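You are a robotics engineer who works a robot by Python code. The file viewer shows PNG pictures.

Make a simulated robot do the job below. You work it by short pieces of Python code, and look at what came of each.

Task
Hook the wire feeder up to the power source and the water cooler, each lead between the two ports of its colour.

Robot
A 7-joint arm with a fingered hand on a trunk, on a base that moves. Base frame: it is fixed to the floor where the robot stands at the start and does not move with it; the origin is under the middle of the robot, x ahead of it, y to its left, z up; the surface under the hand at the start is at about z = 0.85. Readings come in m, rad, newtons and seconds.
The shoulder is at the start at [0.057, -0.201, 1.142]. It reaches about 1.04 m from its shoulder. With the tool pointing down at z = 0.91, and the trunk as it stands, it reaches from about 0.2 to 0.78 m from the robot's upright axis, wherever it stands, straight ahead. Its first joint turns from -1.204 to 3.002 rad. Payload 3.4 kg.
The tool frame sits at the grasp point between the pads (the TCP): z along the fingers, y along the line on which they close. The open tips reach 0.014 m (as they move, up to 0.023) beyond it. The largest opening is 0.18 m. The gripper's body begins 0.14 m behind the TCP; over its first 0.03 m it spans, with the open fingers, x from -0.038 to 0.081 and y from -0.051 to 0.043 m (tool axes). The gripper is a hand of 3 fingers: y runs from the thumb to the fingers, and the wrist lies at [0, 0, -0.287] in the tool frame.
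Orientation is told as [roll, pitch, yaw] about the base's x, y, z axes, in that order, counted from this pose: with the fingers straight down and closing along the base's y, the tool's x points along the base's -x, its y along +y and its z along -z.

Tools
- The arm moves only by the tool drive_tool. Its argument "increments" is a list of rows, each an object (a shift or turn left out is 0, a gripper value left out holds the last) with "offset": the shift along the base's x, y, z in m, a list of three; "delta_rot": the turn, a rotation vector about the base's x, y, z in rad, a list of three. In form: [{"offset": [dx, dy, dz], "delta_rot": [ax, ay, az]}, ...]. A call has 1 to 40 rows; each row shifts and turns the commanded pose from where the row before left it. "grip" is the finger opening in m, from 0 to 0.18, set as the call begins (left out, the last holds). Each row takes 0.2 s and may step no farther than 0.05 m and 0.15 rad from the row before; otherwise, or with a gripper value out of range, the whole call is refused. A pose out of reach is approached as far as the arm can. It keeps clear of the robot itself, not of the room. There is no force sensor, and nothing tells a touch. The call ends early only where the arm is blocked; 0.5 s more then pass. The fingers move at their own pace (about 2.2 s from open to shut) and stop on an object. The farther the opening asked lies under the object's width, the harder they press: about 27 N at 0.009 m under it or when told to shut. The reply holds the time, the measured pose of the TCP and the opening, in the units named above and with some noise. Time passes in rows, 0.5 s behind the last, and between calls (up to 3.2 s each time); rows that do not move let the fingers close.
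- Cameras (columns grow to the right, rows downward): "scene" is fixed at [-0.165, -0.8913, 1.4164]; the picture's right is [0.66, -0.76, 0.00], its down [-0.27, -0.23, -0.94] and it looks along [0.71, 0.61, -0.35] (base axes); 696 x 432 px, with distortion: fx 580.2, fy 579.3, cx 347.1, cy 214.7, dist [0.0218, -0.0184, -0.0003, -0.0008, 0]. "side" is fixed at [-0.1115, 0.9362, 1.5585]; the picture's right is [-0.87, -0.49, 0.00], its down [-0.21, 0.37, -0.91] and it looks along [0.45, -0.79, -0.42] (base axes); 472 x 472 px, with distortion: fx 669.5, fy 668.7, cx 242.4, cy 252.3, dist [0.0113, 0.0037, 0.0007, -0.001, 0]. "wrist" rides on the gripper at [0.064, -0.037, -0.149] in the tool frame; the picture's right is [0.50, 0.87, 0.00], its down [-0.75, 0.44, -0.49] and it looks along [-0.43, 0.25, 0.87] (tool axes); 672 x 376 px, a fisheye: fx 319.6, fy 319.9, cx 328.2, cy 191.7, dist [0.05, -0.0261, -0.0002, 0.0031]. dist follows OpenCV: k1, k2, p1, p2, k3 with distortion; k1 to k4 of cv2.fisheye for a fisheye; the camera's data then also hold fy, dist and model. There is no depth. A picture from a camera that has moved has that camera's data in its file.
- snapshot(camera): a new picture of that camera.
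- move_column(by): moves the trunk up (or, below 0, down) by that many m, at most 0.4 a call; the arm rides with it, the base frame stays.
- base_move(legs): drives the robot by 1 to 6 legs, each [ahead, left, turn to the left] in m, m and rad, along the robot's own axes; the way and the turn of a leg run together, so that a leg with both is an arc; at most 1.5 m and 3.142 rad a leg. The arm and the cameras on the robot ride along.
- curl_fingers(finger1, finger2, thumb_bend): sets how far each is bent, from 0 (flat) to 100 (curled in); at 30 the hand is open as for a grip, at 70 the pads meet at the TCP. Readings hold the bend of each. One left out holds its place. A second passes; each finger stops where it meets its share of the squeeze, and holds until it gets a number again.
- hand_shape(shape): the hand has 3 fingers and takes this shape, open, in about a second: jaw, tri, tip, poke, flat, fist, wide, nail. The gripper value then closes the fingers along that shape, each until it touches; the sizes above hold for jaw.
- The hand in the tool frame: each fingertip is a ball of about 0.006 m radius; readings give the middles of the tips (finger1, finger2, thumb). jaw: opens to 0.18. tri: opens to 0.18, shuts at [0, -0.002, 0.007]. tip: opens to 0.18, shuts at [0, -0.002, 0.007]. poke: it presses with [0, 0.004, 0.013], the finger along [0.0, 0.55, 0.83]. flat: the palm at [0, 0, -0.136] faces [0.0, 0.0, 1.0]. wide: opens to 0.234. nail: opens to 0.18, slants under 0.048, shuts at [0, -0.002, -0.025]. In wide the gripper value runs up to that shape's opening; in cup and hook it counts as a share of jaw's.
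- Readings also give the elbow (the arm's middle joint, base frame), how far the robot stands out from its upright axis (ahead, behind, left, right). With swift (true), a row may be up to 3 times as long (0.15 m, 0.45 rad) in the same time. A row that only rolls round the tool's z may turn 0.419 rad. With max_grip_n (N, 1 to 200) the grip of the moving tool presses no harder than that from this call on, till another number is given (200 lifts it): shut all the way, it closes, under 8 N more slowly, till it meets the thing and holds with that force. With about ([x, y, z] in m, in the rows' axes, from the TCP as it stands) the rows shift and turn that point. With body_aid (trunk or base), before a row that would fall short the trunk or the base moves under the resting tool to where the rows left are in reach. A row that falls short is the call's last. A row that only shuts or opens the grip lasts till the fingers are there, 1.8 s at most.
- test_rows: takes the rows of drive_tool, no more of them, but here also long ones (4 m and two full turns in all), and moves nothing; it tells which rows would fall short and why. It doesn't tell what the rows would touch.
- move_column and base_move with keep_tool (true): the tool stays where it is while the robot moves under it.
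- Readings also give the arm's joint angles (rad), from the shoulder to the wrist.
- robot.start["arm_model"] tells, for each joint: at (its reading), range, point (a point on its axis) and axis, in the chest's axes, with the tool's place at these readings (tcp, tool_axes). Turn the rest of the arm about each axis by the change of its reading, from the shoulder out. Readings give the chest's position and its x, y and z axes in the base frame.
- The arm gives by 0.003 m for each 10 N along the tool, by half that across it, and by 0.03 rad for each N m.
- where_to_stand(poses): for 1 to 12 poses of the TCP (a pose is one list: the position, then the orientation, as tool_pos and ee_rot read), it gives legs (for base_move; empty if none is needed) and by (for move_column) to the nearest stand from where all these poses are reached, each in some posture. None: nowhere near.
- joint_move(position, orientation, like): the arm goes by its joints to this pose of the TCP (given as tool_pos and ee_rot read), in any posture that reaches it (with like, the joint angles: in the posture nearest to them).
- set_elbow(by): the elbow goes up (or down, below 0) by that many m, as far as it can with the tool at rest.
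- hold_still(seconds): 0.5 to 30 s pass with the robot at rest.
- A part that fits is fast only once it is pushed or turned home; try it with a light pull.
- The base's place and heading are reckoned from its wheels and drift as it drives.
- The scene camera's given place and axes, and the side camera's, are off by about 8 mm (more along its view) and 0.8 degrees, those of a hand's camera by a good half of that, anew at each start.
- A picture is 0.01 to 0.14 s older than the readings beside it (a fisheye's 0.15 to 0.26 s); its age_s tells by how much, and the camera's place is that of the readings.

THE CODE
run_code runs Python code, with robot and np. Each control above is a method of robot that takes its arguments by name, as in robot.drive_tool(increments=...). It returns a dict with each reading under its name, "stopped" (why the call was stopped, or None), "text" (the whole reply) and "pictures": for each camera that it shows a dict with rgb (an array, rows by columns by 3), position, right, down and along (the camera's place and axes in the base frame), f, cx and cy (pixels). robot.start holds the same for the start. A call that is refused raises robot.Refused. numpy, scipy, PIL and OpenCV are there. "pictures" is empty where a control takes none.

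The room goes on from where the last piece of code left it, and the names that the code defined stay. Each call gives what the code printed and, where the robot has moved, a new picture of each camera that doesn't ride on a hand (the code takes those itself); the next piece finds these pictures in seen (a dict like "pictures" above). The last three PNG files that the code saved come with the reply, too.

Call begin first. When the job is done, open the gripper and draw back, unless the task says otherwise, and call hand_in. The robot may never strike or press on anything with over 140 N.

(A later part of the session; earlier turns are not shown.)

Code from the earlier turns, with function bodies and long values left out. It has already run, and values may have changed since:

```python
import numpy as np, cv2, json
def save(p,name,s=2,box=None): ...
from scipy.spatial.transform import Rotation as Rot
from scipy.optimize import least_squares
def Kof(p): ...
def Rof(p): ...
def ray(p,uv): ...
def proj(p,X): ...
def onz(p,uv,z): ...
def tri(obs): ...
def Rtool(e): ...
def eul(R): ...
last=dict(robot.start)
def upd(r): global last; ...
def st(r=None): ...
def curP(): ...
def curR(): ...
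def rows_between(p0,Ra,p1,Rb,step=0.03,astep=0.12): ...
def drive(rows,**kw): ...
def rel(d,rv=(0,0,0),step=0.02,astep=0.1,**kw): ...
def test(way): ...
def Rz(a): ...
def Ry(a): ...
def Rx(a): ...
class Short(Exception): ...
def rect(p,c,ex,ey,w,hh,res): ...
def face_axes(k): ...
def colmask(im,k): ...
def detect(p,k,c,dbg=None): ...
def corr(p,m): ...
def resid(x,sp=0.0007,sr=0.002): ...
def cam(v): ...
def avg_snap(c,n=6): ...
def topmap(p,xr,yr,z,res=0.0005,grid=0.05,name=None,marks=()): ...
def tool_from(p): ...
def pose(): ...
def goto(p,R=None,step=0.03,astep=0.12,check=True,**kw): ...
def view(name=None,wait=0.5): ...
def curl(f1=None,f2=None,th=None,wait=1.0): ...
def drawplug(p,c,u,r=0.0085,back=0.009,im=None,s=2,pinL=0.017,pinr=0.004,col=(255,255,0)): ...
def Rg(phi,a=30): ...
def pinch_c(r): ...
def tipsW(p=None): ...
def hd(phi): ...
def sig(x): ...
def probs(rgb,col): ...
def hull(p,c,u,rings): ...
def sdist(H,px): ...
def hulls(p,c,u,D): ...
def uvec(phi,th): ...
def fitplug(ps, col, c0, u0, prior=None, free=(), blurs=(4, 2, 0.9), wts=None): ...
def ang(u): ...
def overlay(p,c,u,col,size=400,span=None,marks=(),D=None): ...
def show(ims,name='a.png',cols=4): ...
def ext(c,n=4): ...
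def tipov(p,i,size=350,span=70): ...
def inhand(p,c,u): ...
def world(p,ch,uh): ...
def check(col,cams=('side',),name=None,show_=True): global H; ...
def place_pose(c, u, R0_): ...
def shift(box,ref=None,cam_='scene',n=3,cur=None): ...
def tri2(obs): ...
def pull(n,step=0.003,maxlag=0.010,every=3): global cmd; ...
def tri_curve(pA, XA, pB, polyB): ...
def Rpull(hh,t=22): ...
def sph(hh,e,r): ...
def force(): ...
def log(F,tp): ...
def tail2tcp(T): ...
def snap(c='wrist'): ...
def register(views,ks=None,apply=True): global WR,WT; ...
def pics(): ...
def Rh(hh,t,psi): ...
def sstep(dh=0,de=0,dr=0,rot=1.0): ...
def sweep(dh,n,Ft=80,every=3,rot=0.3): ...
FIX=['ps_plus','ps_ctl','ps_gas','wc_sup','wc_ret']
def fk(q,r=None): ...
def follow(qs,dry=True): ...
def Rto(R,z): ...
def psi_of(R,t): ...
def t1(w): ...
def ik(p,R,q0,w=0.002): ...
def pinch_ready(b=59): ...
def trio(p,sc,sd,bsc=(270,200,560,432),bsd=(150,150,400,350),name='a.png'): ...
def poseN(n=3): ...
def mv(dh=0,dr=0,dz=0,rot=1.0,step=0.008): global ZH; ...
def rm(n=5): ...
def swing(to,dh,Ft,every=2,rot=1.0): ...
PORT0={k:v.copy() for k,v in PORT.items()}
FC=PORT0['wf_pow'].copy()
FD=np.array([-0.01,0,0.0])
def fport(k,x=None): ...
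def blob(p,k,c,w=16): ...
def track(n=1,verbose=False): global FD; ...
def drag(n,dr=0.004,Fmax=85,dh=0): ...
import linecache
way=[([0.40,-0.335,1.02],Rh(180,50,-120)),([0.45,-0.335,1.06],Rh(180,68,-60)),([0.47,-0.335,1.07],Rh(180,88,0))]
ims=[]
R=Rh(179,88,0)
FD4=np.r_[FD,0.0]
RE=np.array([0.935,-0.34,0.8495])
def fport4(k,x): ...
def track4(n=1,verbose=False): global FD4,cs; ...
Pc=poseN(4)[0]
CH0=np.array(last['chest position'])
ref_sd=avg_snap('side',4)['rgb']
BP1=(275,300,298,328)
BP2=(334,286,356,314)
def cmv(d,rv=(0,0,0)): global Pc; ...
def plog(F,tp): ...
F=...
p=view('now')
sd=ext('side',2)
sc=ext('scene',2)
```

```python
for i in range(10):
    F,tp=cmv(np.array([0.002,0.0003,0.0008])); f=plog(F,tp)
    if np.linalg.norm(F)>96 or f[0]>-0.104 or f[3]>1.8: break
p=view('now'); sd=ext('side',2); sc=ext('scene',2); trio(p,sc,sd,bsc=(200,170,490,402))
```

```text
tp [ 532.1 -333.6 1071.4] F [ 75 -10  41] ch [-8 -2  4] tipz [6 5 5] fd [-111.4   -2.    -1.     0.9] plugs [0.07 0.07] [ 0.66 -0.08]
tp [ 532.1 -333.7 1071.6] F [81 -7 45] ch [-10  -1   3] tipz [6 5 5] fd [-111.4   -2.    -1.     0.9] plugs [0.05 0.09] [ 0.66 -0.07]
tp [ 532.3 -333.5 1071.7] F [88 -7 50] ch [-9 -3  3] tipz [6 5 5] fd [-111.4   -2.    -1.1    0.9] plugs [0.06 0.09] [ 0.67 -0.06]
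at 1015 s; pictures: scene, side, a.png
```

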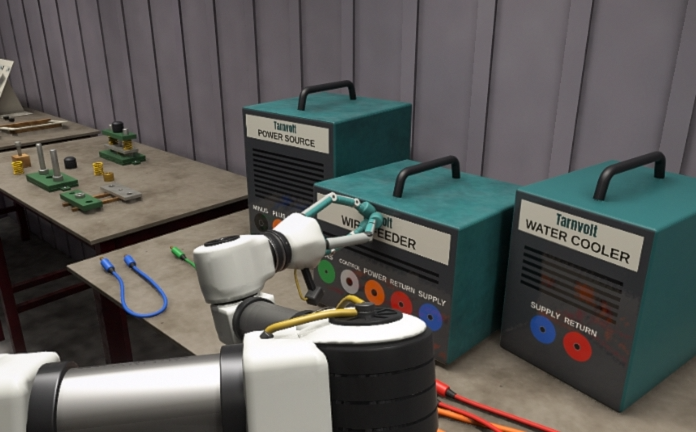

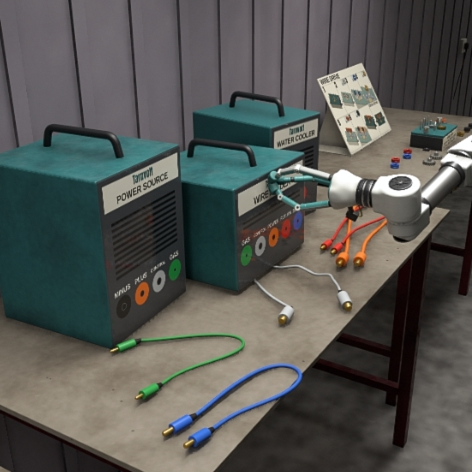

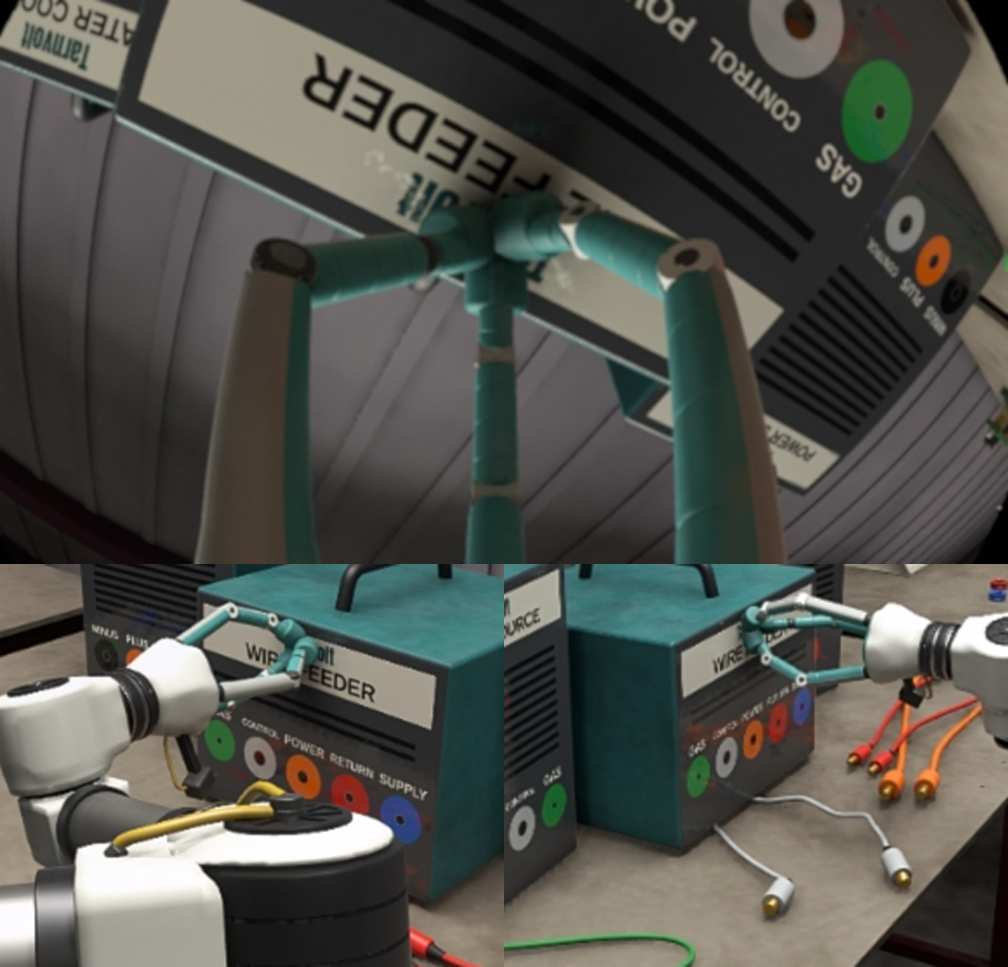

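```python
def rec(n=6):
    Q=[];C=[];P=[];RR=[];AX=[]
    for i in range(n):
        r=upd(robot.hold_still(seconds=0.5)); Q.append(r['joint angles']); C.append(r['chest position']); P.append(r['tool_pos']); 
        tp,tR=pose(); RR.append(tR); AX.append([r[k] for k in r if k.startswith('chest') and k!='chest position'])
    return dict(q=np.mean(Q,0),c=np.mean(C,0),p=np.mean(P,0),R=Rot.from_matrix(np.array(RR)).mean().as_matrix(),ax=np.mean(np.array(AX,float),0))
print([k for k in last])
L1=rec(4); Pc1=Pc.copy()
for i in range(11):
    F,tp=cmv(np.array([-0.003,-0.0001,-0.0008]))
print(F)
L0=rec(4)
for k in ['q','c','p','ax']: print(k,L0[k].round(4),'\n  d',(L1[k]-L0[k]).round(4))
print('rot',Rot.from_matrix(L1['R']@L0['R'].T).as_rotvec(),'cmd d',Pc1-Pc)
print(track4(2)*[1000,1000,1,1])
```

```text
['stopped', 'text', 'time', 'tool_pos', 'ee_rot', 'opening', 'shape', 'bend', 'fingertips', 'joint angles', 'elbow', 'trunk travel left (down, up)', 'robot x, y, heading', 'stands out', 'chest position', 'chest axes', 'pictures']
[-2.2784  5.6391 -3.9123]
q [ 1.756  0.812 -1.981  2.119 -0.211 -1.346  0.335] 
  d [ 0.0028 -0.027   0.0135 -0.0463  0.038   0.0357 -0.008 ]
c [-0.1796 -0.2092  1.1409] 
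  d [-0.0082 -0.0019 -0.0006]
p [ 0.5272 -0.3377  1.0718] 
  d [0.007  0.0047 0.0023]
ax [[[ 0.9914 -0.0042 -0.1306]
  [ 0.0047  1.      0.0041]
  [ 0.1306 -0.0047  0.9914]]] 
  d [[[ 0.001   0.0001  0.0072]
  [ 0.0001  0.      0.0013]
  [-0.0073 -0.0012  0.0009]]]
rot [0.0018 0.0146 0.0056] cmd d [0.033  0.0011 0.0088]
[-111.5017   -1.5988   -0.9121    0.5883]
at 1029 s; pictures: scene, side
```

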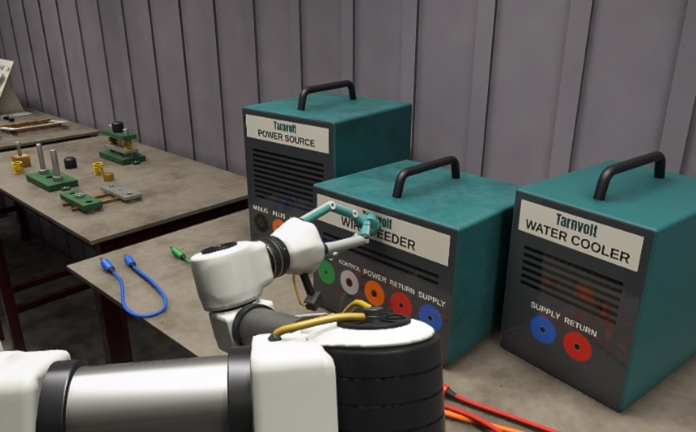

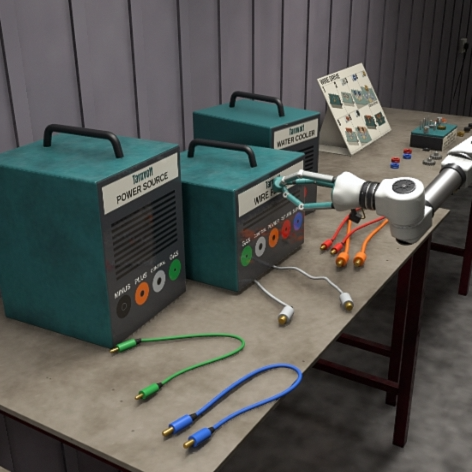

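```python
for i in range(11):
    F,tp=cmv(np.array([-0.003,-0.0001,-0.0008]))
Lm=rec(4)
def mk(L): return {'chest axes':L['ax'][0],'chest position':L['c']}
def jac(q,r):
    p,Rt,P=fk(q,r); J=np.zeros((6,7))
    for i in range(7):
        dq=np.array(q,float); dq[i]+=1e-5; p2,R2,_=fk(dq,r); J[:3,i]=(p2-p)/1e-5; J[3:,i]=Rot.from_matrix(R2@Rt.T).as_rotvec()/1e-5
    return J
print('dq per 33mm',L0['q']-Lm['q'],'dp',L0['p']-Lm['p'],'dchest',L0['c']-Lm['c'],(L0['ax']-Lm['ax'])[0,0])
for L in (Lm,L0,L1): print('fk-meas',(fk(L['q'],mk(L))[0]-L['p']).round(4))
qc=L0['q']+(L0['q']-Lm['q'])
# correct for curvature
for it in range(3):
    p_,R_,_=fk(qc,mk(L0)); p0_,R0_,_=fk(L0['q'],mk(L0)); e=np.r_[p0_+[0.033,0.0011,0.0088]-p_,Rot.from_matrix(R0_@R_.T).as_rotvec()]; qc=qc+np.linalg.pinv(jac(qc,mk(L0)))@e
dq=L1['q']-qc; J=jac(L1['q'],mk(L1)); print('dq',dq.round(4)); print('tau per N (reaction) x',-J[0].round(3),'\n y',-J[1].round(3),'\n z',-J[2].round(3))
s=robot.start; J0=jac(s['joint angles'],s); print('start compliance with unit joints',np.diag(J0@J0.T).round(3)); print((J0**2).round(3))
```

```text
dq per 33mm [ 0.019 -0.029  0.026 -0.092  0.042  0.073 -0.004] dp [0.0366 0.003  0.0096] dchest [ 0.0003  0.     -0.0005] [-0.0001  0.     -0.0008]
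fk-meas [-0.0014  0.0037  0.0038]
fk-meas [-0.0045  0.0023  0.0037]
fk-meas [-0.0033  0.0026  0.0036]
dq [-0.0099  0.0057 -0.0073  0.0516  0.0048 -0.0372 -0.0058]
tau per N (reaction) x [-0.061 -0.078 -0.039  0.329 -0.051 -0.    -0.   ] 
 y [ 0.002  0.698 -0.075 -0.401  0.106 -0.272 -0.   ] 
 z [-0.704 -0.004 -0.555  0.042  0.26   0.092 -0.   ]
start compliance with unit joints [0.168 0.217 0.279 2.153 2.146 2.701]
[[0.002 0.018 0.009 0.06  0.067 0.012 0.   ]
 [0.    0.117 0.022 0.    0.006 0.071 0.   ]
 [0.145 0.008 0.091 0.032 0.004 0.    0.   ]
 [0.    0.297 0.535 0.338 0.123 0.86  0.   ]
 [1.    0.    0.238 0.007 0.761 0.14  0.   ]
 [0.    0.703 0.226 0.656 0.116 0.    1.   ]]
at 1049 s; pictures: scene, side
```

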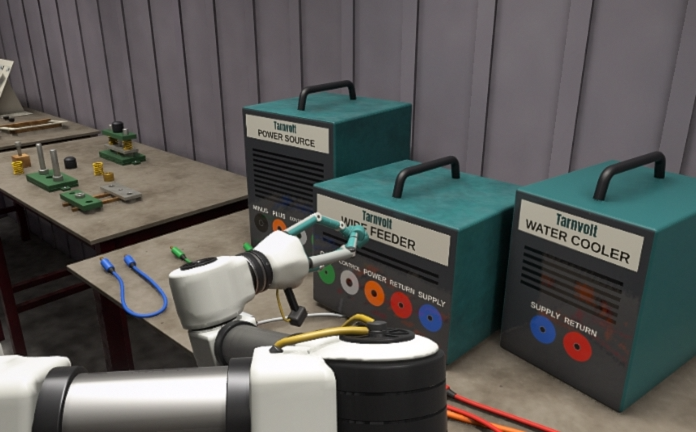

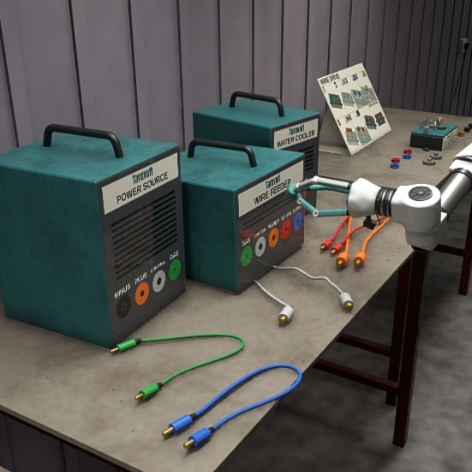

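```python
R=Rh(179,64,90)
way=[([0.47,-0.338,1.0],Rh(179,75,50)),([0.49,-0.338,0.93],R),([0.512,-0.338,0.897],R)]
print(t1(way+[([0.66,-0.338,0.897],R)]))
for w in way: goto(*w,step=0.015,astep=0.12)
goto(*way[-1])
p=view('now'); sd=ext('side',2); sc=ext('scene',2); trio(p,sc,sd,bsc=(200,170,490,402)); st()
tp,tR=pose(); print(tp+np.array(last['fingertips'])@tR.T)
```

```text
every row is in reach
t 1060.2 pos [0.5111, -0.3378, 0.8982] rot [-1.121, 0.005, 1.549] open 0.0002 bend [73.0, 75.0, 71.0] 
 tips [[0.0015, -0.0117, 0.0037], [0.0151, 0.0029, 0.0015], [-0.0001, 0.0061, 0.0041]] 
 q [1.794, 0.749, -2.187, 2.093, 0.098, -1.222, -1.168] elbow [0.129, -0.6493, 1.1505]
[[ 0.5206 -0.3386  0.9057]
 [ 0.5121 -0.3521  0.8936]
 [ 0.5133 -0.337   0.8895]]
at 1062 s; pictures: scene, side, a.png
```

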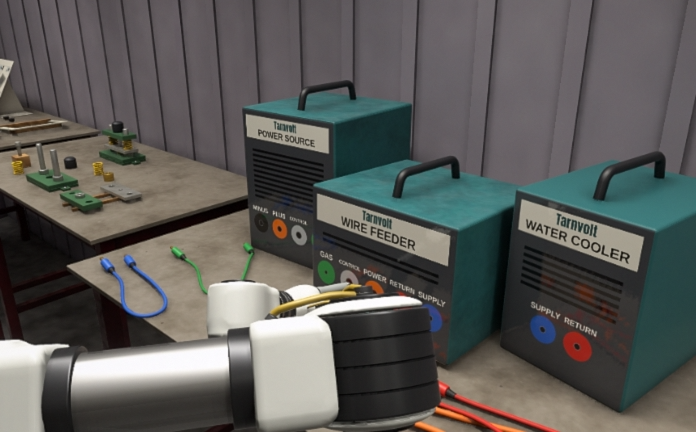

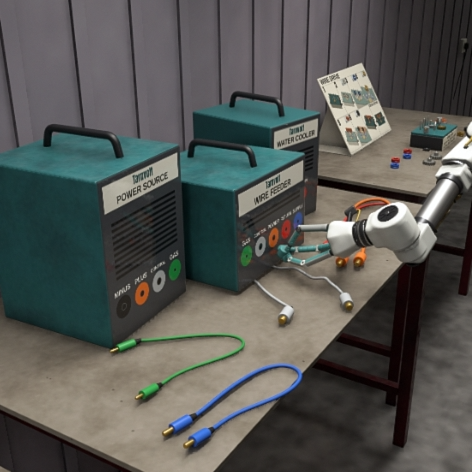

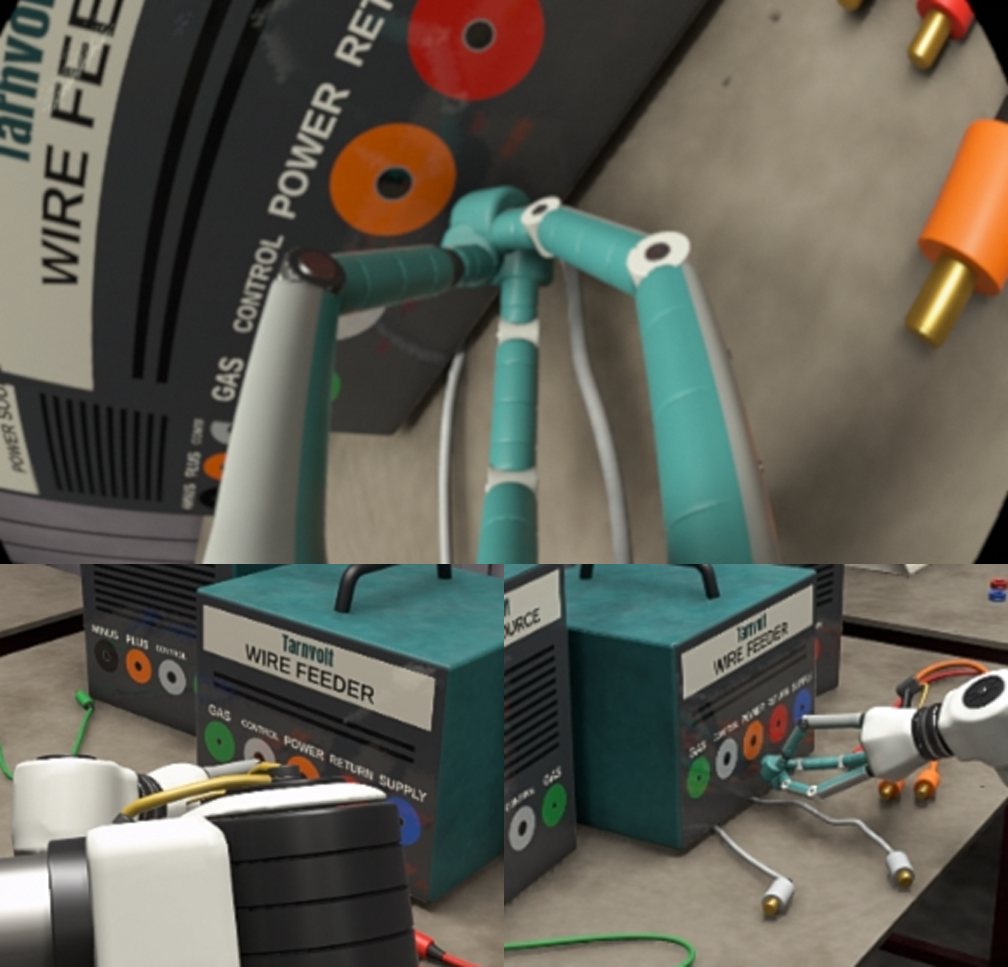

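```python
drive([{}]*3,grip=0.02); drive([{}]*3,grip=0.004); print(last['fingertips'])
upd(robot.set_elbow(by=-0.14)); print(last['elbow'])
goto([0.518,-0.338,0.894],R); goto([0.518,-0.338,0.894],R)
print(track4(2,True)*[1000,1000,1,1])
Pc=poseN(4)[0]; CH0=np.array(last['chest position']); ref_sd=avg_snap('side',4)['rgb']; f0=FD4.copy()
for i in range(14):
    F,tp=cmv(np.array([0.003,0,0.0])); f=plog(F,tp)
    if np.linalg.norm(F)>90 or f[0]>f0[0]+0.008: break
p=view('now'); sd=ext('side',2); sc=ext('scene',2); trio(p,sc,sd,bsc=(200,170,490,402)); st()
```

```text
[[0.0071, 0.0041, 0.0065], [-0.0073, 0.0036, 0.0072], [-0.0006, -0.0082, 0.0073]]
[0.097, -0.6584, 1.0122]
8 [ 0.  -0.1 -0.1  0.8 -0.1 -0.1  0.  -0.2 -0.1 -0.8 -0.   0.1  0.3 -0.4 -0.4  2.  -0. ]
[-111.7066   -2.2697   -1.2302    0.6981]
tp [ 520.4 -339.2  893.2] F [ 3  6 -1] ch [0 0 0] tipz [6 7 7] fd [-111.9   -2.5   -1.3    0.8] plugs [-0.02 -0.  ] [-0.01 -0.01]
tp [ 523.  -337.8  893.9] F [ 4 -3 -5] ch [0 0 0] tipz [6 7 7] fd [-112.1   -2.8   -1.3    0.9] plugs [-0.    0.02] [-0.05 -0.01]
tp [ 523.4 -337.8  895.3] F [ 13  -3 -10] ch [-1  1  1] tipz [6 7 6] fd [-112.3   -2.9   -1.4    0.9] plugs [-0.02  0.02] [-0.03 -0.05]
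tp [ 524.  -337.8  895.8] F [ 21  -3 -10] ch [-4  0  1] tipz [6 7 6] fd [-112.3   -2.8   -1.4    0.9] plugs [-0.01  0.  ] [-0.02 -0.04]
tp [ 524.6 -338.3  896.5] F [ 30   1 -11] ch [-4  1  1] tipz [6 7 6] fd [-112.3   -2.8   -1.4    0.9] plugs [-0.02  0.01] [-0.02 -0.05]
tp [ 525.  -338.3  896.7] F [40  1 -9] ch [-5 -1  1] tipz [6 7 6] fd [-112.2   -2.8   -1.4    0.9] plugs [-0.03  0.01] [-0.03 -0.02]
tp [ 524.6 -338.   896.8] F [53 -1 -5] ch [-6  1  1] tipz [7 7 5] fd [-112.4   -2.9   -1.5    0.9] plugs [-0.    0.02] [-0.01 -0.05]
tp [ 526.  -336.7  897.1] F [60 -9 -4] ch [-6  0  1] tipz [7 8 5] fd [-112.5   -3.    -1.6    0.9] plugs [ 0.02 -0.01] [-0.02 -0.04]
tp [ 529.8 -336.4  896.5] F [ 57 -12  -1] ch [-6  0  1] tipz [5 6 4] fd [-112.4   -2.8   -1.5    0.9] plugs [ 0.   -0.01] [ 0.   -0.04]
tp [ 529.6 -335.5  897.2] F [ 69 -18  -1] ch [-8  1  0] tipz [6 6 3] fd [-112.4   -2.8   -1.5    0.9] plugs [-0. -0.] [-0.   -0.04]
tp [ 530. -335.  897.] F [ 80 -21   3] ch [-8  1  0] tipz [3 4 3] fd [-112.5   -2.8   -1.5    1. ] plugs [ 0.   -0.02] [ 0.01 -0.06]
tp [ 530.9 -333.8  897.9] F [ 88 -29   1] ch [-9 -2  1] tipz [4 5 3] fd [-112.3   -2.7   -1.5    1. ] plugs [0.1  0.01] [-0.02 -0.05]
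t 1079.8 pos [0.5319, -0.3356, 0.8983] rot [-1.099, 0.001, 1.554] open 0.0094 bend [70.0, 70.0, 76.0] 
 tips [[0.0063, 0.0063, 0.004], [-0.0043, 0.007, 0.0042], [-0.0005, 0.0014, 0.0033]] 
 q [1.267, 0.756, -1.527, 1.993, 0.08, -1.253, -1.63] elbow [0.1092, -0.6474, 1.0161]
at 1080 s; pictures: scene, side, a.png
```

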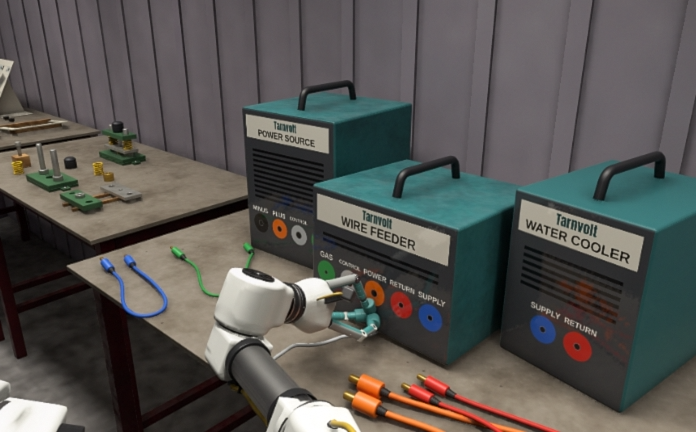

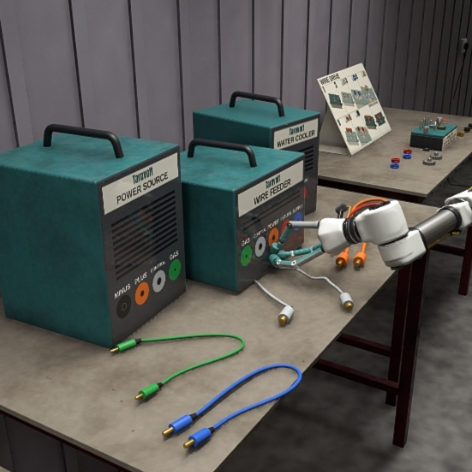

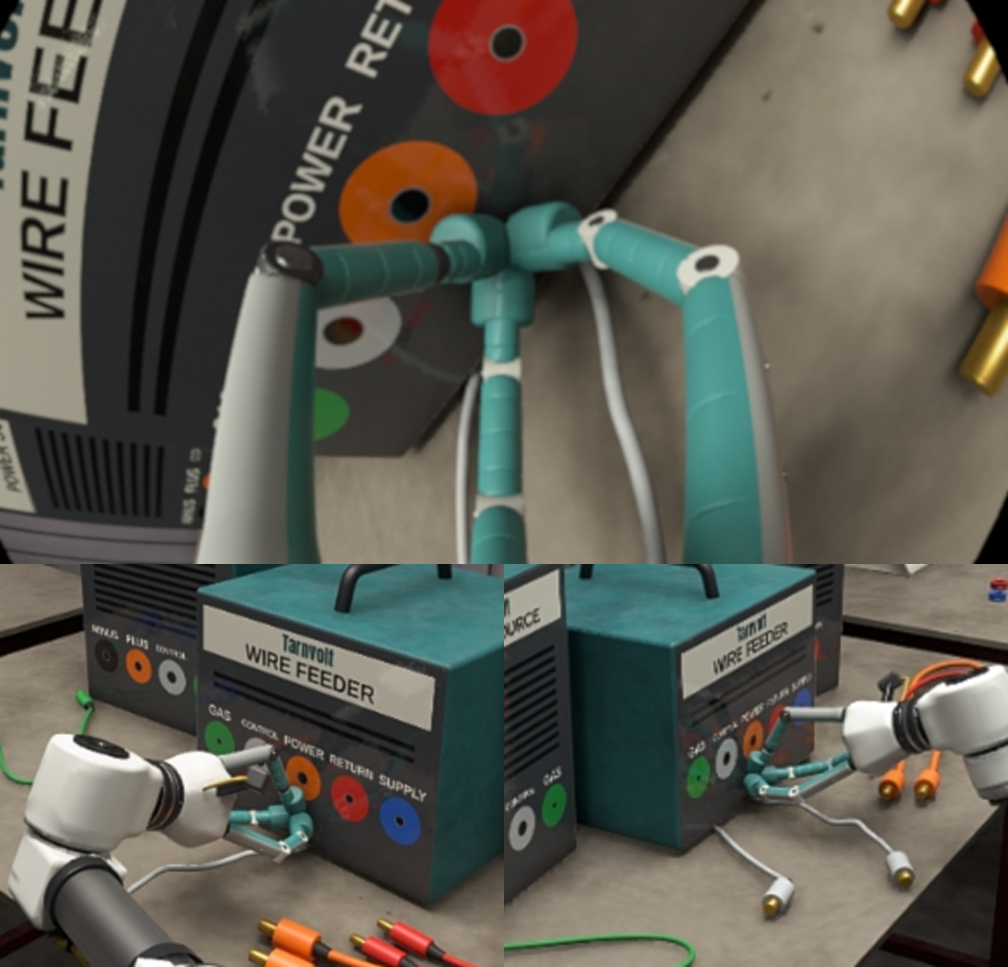

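```python
F,tp=cmv(np.array([-0.005,0.003,0.0])); f=plog(F,tp); f0=FD4.copy()
for i in range(4):
    F,tp=cmv(np.array([0.0,0,-0.0015])); f=plog(F,tp)
for i in range(4):
    if np.linalg.norm(F)>92 or f[0]>f0[0]+0.006: break
    F,tp=cmv(np.array([0.002,0,0.0])); f=plog(F,tp)
p=view('now'); sd=ext('side',2); sc=ext('scene',2); trio(p,sc,sd,bsc=(200,170,490,402)); st()
```

```text
tp [ 531.3 -333.7  897.9] F [66 -9 -6] ch [-9 -1  1] tipz [4 5 3] fd [-112.4   -2.7   -1.5    1. ] plugs [0.1 0. ] [-0.01 -0.04]
tp [ 531.2 -333.7  897.8] F [ 64 -10 -15] ch [-9 -1  1] tipz [4 5 3] fd [-112.2   -2.6   -1.5    0.9] plugs [0.1  0.01] [-0.01 -0.04]
tp [ 530.6 -335.2  897.6] F [ 65   0 -22] ch [-9 -1  1] tipz [4 5 3] fd [-112.2   -2.6   -1.5    0.9] plugs [0.09 0.01] [-0.01 -0.04]
tp [ 530.  -334.3  896.8] F [ 66  -5 -25] ch [-9  0  1] tipz [4 5 3] fd [-112.1   -2.6   -1.5    0.9] plugs [ 0.11 -0.  ] [-0.02 -0.05]
tp [ 531.3 -334.1  896.2] F [ 60  -7 -33] ch [-9  0  1] tipz [4 4 3] fd [-112.2   -2.6   -1.5    0.9] plugs [0.1 0. ] [-0.02 -0.04]
tp [ 530.1 -334.9  895.5] F [ 73  -1 -24] ch [-10   0   1] tipz [4 4 3] fd [-112.1   -2.6   -1.5    0.8] plugs [ 0.11 -0.01] [-0.03 -0.04]
tp [ 530.2 -334.9  895.6] F [ 81  -1 -22] ch [-10  -2   0] tipz [3 4 2] fd [-112.2   -2.6   -1.5    0.9] plugs [0.09 0.01] [ 0.   -0.04]
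tp [ 530.4 -335.5  895.9] F [ 88   3 -21] ch [-11  -2   1] tipz [3 4 2] fd [-112.2   -2.6   -1.5    0.9] plugs [0.09 0.01] [-0.02 -0.04]
tp [ 531.5 -334.3  896.3] F [ 91  -5 -23] ch [-11  -2   1] tipz [3 4 2] fd [-112.1   -2.5   -1.6    0.9] plugs [ 0.18 -0.04] [-0.   -0.03]
t 1085.5 pos [0.5316, -0.3362, 0.8967] rot [-1.107, 0.003, 1.552] open 0.0118 bend [70.0, 71.0, 77.0] 
 tips [[0.0061, 0.0065, 0.0029], [-0.0037, 0.0063, 0.0038], [-0.0001, 0.0013, 0.0021]] 
 q [1.26, 0.747, -1.529, 1.979, 0.065, -1.251, -1.625] elbow [0.1069, -0.6412, 1.0109]
at 1086 s; pictures: scene, side, a.png
```

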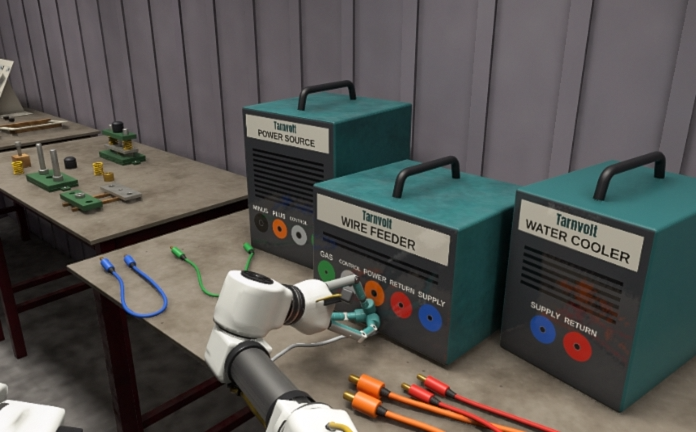

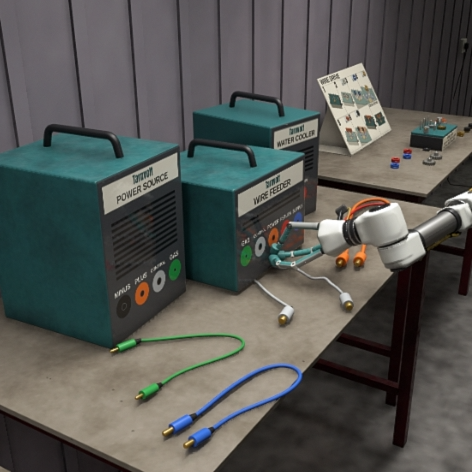

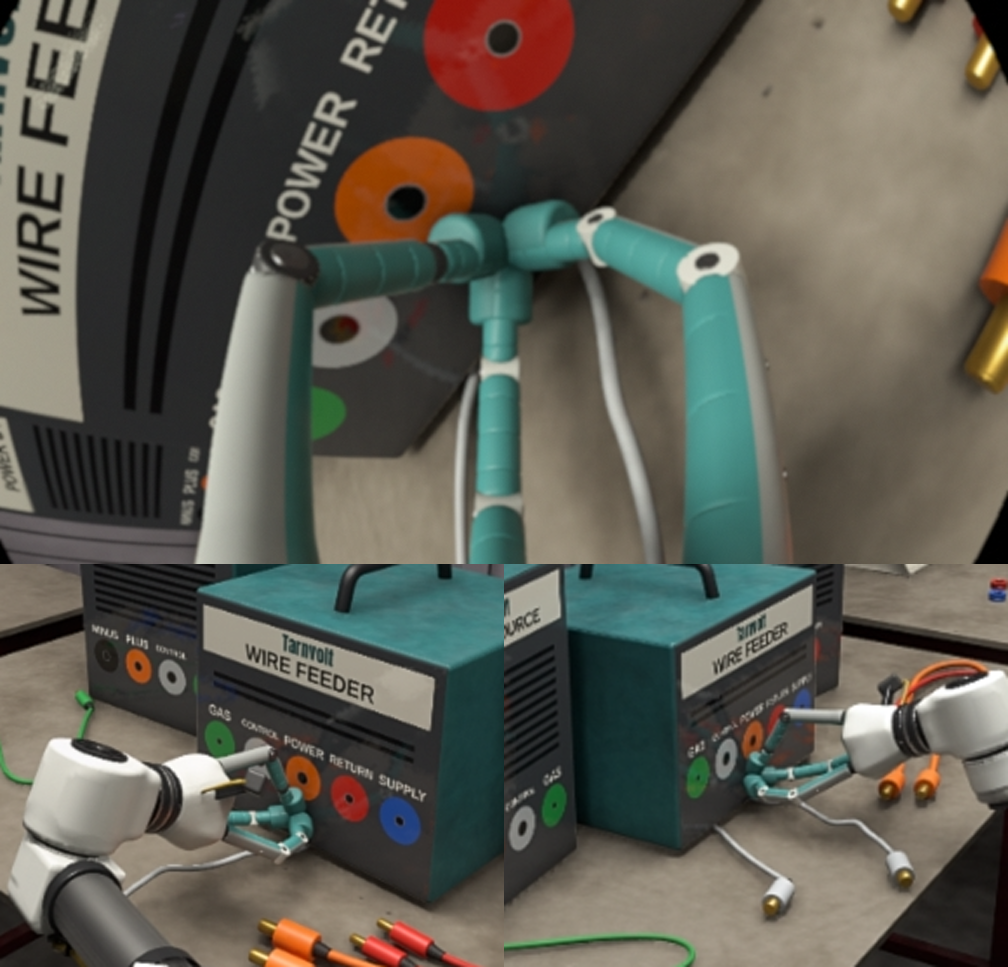

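```python
for i in range(6): F,tp=cmv(np.array([-0.006,0,0.001]))
drive([{}]*2,grip=0.02)
goto([0.45,-0.338,0.96],Rh(179,62,90),step=0.015)
drive([{}]*2,grip=0.18)
views=[]
for P_,R_ in [([0.42,-0.34,0.97],Rh(179,60,0)),([0.42,-0.48,0.97],Rh(195,60,0)),([0.43,-0.20,0.97],Rh(170,60,0))]:
    goto(P_,R_,step=0.025); views.append(view())
show([v['rgb'] for v in views],'a.png',2)
sd=ext('side',4); sc=ext('scene',4); save(sc,'b.png',4,(290,230,530,390)); save(sd,'c.png',5,(170,230,370,330))
```

```text
goto err [ 0.0019 -0.0018  0.0018] 0.007 None
at 1107 s; pictures: scene, side, a.png, b.png, c.png
```

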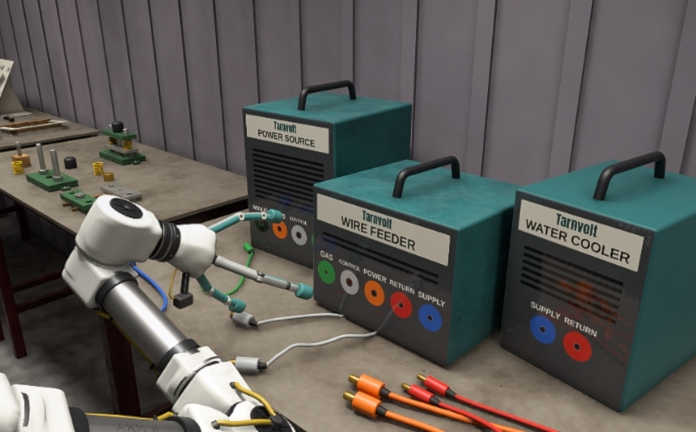

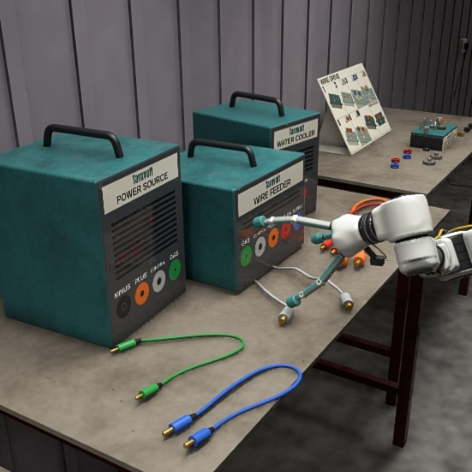

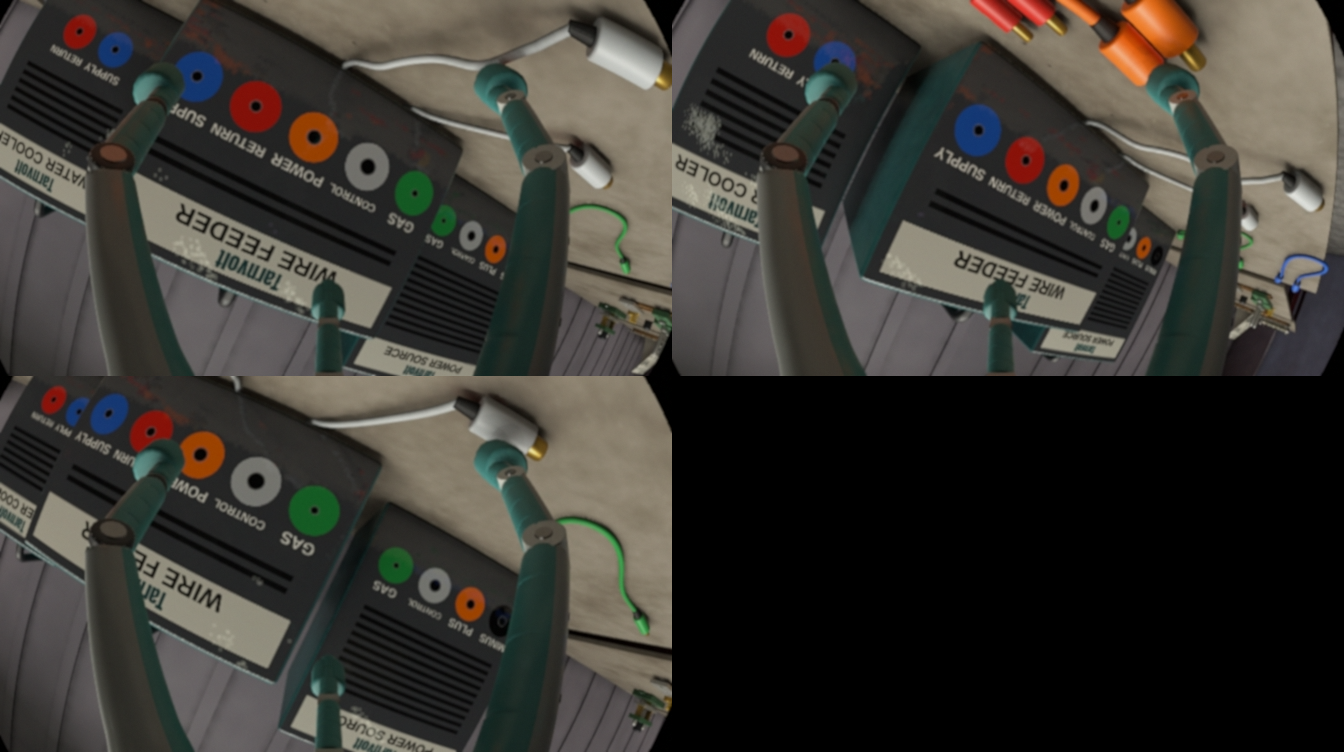

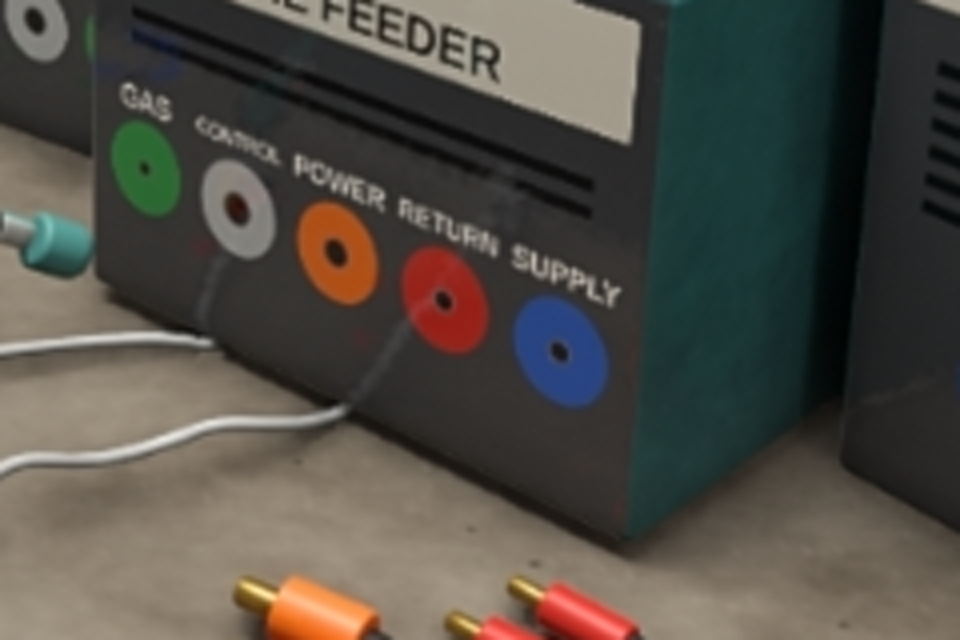

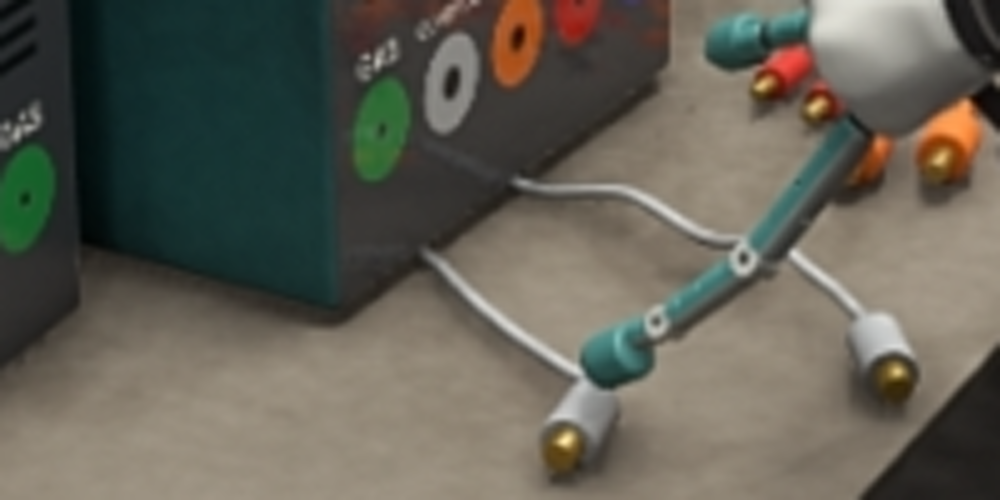

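```python
x=register(views,FIX,apply=False)
for k in ['wf_gas','wf_ctl','wf_pow','wf_ret','wf_sup']:
    c=fport4(k,FD4); obs=[]
    for p in views+[sc,sd]:
        d=detect(p,k,c)
        if d: obs.append((p,d[0]))
    if len(obs)>1:
        X,e=tri(obs); print(k,X.round(4),e,(X-PORT0[k]).round(4))
a=topmap(sc,(0.30,0.60),(-0.52,-0.12),0.853,0.0005,0.05); b=topmap(views[0],(0.30,0.60),(-0.52,-0.12),0.853,0.0005,0.05)
show([a,b],'a.png',2)
```

```text
register ['ps_plus', 'ps_ctl', 'wc_sup', 'wc_ret', 'ps_plus', 'wc_ret', 'ps_plus', 'ps_ctl', 'ps_gas', 'wc_ret'] shift mm [-1.7172  0.6221 -0.3251] yaw mrad 2.1 rms 0.68
wf_gas [ 0.5479 -0.2188  0.9315] [1.4, 1.0, 1.4, 0.7] [-0.1066 -0.002   0.0021]
wf_ctl [ 0.5443 -0.2789  0.9315] [1.3, 1.3, 1.5, 0.7, 0.4] [-0.1086 -0.0021  0.0018]
wf_pow [ 0.5415 -0.3387  0.9313] [1.0, 1.3, 0.7, 0.3] [-0.11   -0.0019  0.0016]
wf_ret [ 0.54   -0.3981  0.9309] [0.7, 1.0, 0.8] [-0.1101 -0.0014  0.0012]
wf_sup [ 0.5354 -0.459   0.9323] [1.5, 0.7, 0.6] [-0.1133 -0.0023  0.0027]
at 1107 s; pictures: a.png
```

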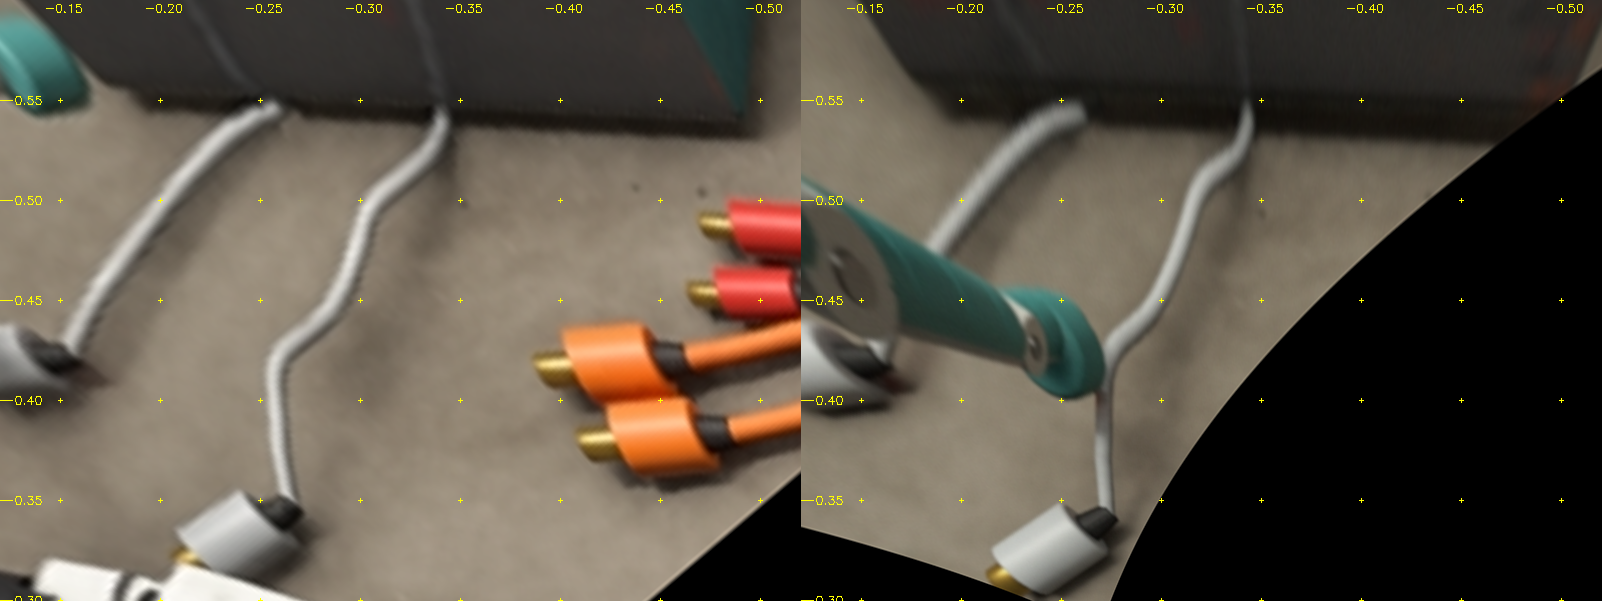

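```python
way=[([0.42,-0.25,1.15],Rh(175,50,0)),([0.52,-0.30,1.30],Rh(180,35,0)),([0.72,-0.34,1.33],Rh(180,35,0)),([0.80,-0.34,1.30],Rh(180,35,0))]
print(test(way)[:500])
```

```text
would fall short: row 3, 4 (row 3: the arm is stretched; short by 0.097 m and 0.0 rad; no clear posture reaches the last pose from here; it does with the base 0.2 m ahead and 0.0 to the left and the trunk moved by 0.15; with body_aid the robot looks for a place from which the rows are in reach)
fingertips at the last pose, as now bent (base frame): [[0.735, -0.291, 1.247], [0.872, -0.292, 1.344], [0.803, -0.436, 1.296]]
at 1107 s; pictures: scene, side
```

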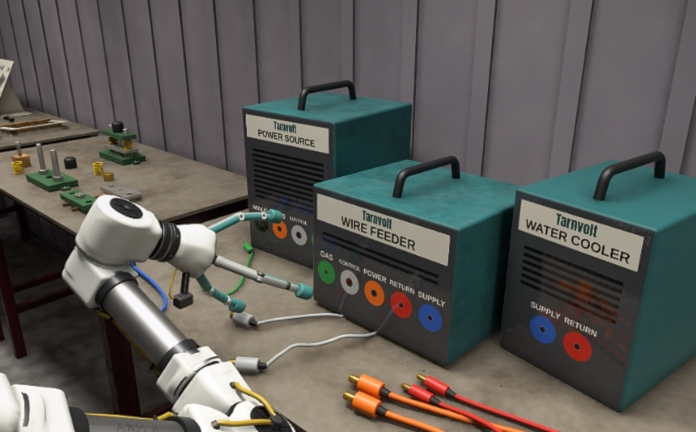

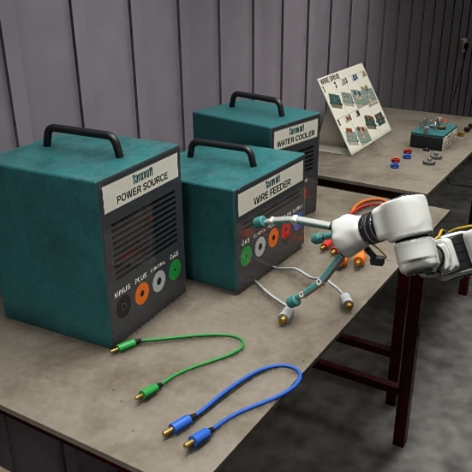

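```python
drive([{}]*2,grip=0.004)
R=Rh(179,64,90)
way=[([0.44,-0.35,0.98],Rh(179,62,45)),([0.49,-0.484,0.94],R),([0.512,-0.484,0.899],R)]
print(t1(way))
for w in way: goto(*w,step=0.02,astep=0.12)
goto(*way[-1]); print(last['elbow'])
print(track4(2,True)*[1000,1000,1,1])
Pc=poseN(4)[0]; CH0=np.array(last['chest position']); ref_sd=avg_snap('side',4)['rgb']; f0=FD4.copy()
for i in range(14):
    F,tp=cmv(np.array([0.003,0,0.0])); f=plog(F,tp)
    if np.linalg.norm(F)>86 or abs(f[2]-f0[2])>2: break
p=view('now'); sd=ext('side',2); sc=ext('scene',2); trio(p,sc,sd,bsc=(260,170,550,402)); st()
```

```text
every row is in reach
[0.0013, -0.7402, 1.0469]
6 [-0.3  0.2 -0.4  0.   0.2  1.3 -0.4 -0.2 -0.3 -0.4  0.  -0.8  0. ]
[-110.991    -0.9011   -1.3474    0.5145]
tp [ 515.4 -485.4  899.6] F [5 0 4] ch [0 0 0] tipz [8 7 8] fd [-111.1   -0.8   -1.4    0.5] plugs [-0.01  0.  ] [-0.01 -0.01]
tp [ 517.5 -485.2  901.5] F [ 5 -1 -6] ch [-2 -1  2] tipz [8 7 6] fd [-111.2   -0.7   -1.5    0.5] plugs [-0. -0.] [-0.03 -0.03]
tp [ 518.2 -483.6  901.2] F [ 15 -11  -2] ch [-3 -1  2] tipz [8 6 7] fd [-111.2   -0.7   -1.5    0.5] plugs [-0.    0.01] [-0.03 -0.  ]
tp [ 518.3 -483.7  901.2] F [ 26 -11   2] ch [-3 -2  1] tipz [8 6 7] fd [-111.2   -0.8   -1.5    0.5] plugs [-0.01 -0.01] [-0.   -0.02]
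tp [ 518.4 -484.5  902. ] F [37 -5  1] ch [-5 -1  1] tipz [8 6 7] fd [-111.3   -0.9   -1.5    0.5] plugs [-0.01  0.02] [-0.   -0.03]
tp [ 519.4 -486.1  903.1] F [43  6 -3] ch [-6 -1  1] tipz [8 6 5] fd [-111.4   -1.    -1.6    0.5] plugs [-0.06 -0.03] [-0.05 -0.02]
tp [ 519.9 -486.1  903.5] F [53  6 -2] ch [-6 -1  2] tipz [8 6 5] fd [-111.4   -1.    -1.6    0.5] plugs [-0.05 -0.02] [-0.04 -0.03]
tp [ 521.7 -485.   902.9] F [58 -1  3] ch [-6 -1  2] tipz [6 6 4] fd [-111.5   -1.    -1.6    0.5] plugs [-0.06 -0.01] [-0.06 -0.02]
tp [ 523.3 -483.4  902.4] F [ 65 -12   8] ch [-6 -2  1] tipz [5 4 4] fd [-111.4   -1.    -1.5    0.5] plugs [-0.07 -0.02] [-0.04 -0.02]
tp [ 524.3 -482.6  902.6] F [ 73 -17  10] ch [-9 -1  3] tipz [4 4 3] fd [-111.4   -1.1   -1.6    0.5] plugs [-0.05 -0.02] [-0.05 -0.  ]
tp [ 526.7 -483.8  901.4] F [ 77 -10  18] ch [-7 -1  3] tipz [4 4 3] fd [-109.6   -3.9   -0.4    0.4] plugs [-0.84 -0.19] [-1.41  0.08]
tp [ 527.  -483.8  901.6] F [87 -9 21] ch [-8 -2  1] tipz [4 4 3] fd [-109.6   -3.9   -0.4    0.4] plugs [-0.84 -0.17] [-1.42  0.06]
t 1129.0 pos [0.5273, -0.4854, 0.9026] rot [-1.106, 0.002, 1.551] open 0.0102 bend [70.0, 70.0, 77.0] 
 tips [[0.0045, 0.0075, 0.004], [-0.004, 0.0057, 0.0036], [0.0, 0.0007, 0.0027]] 
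 q [1.199, 1.084, -1.435, 2.025, 0.11, -0.963, -1.7] elbow [0.0166, -0.7318, 1.0449]
at 1129 s; pictures: scene, side, a.png
```

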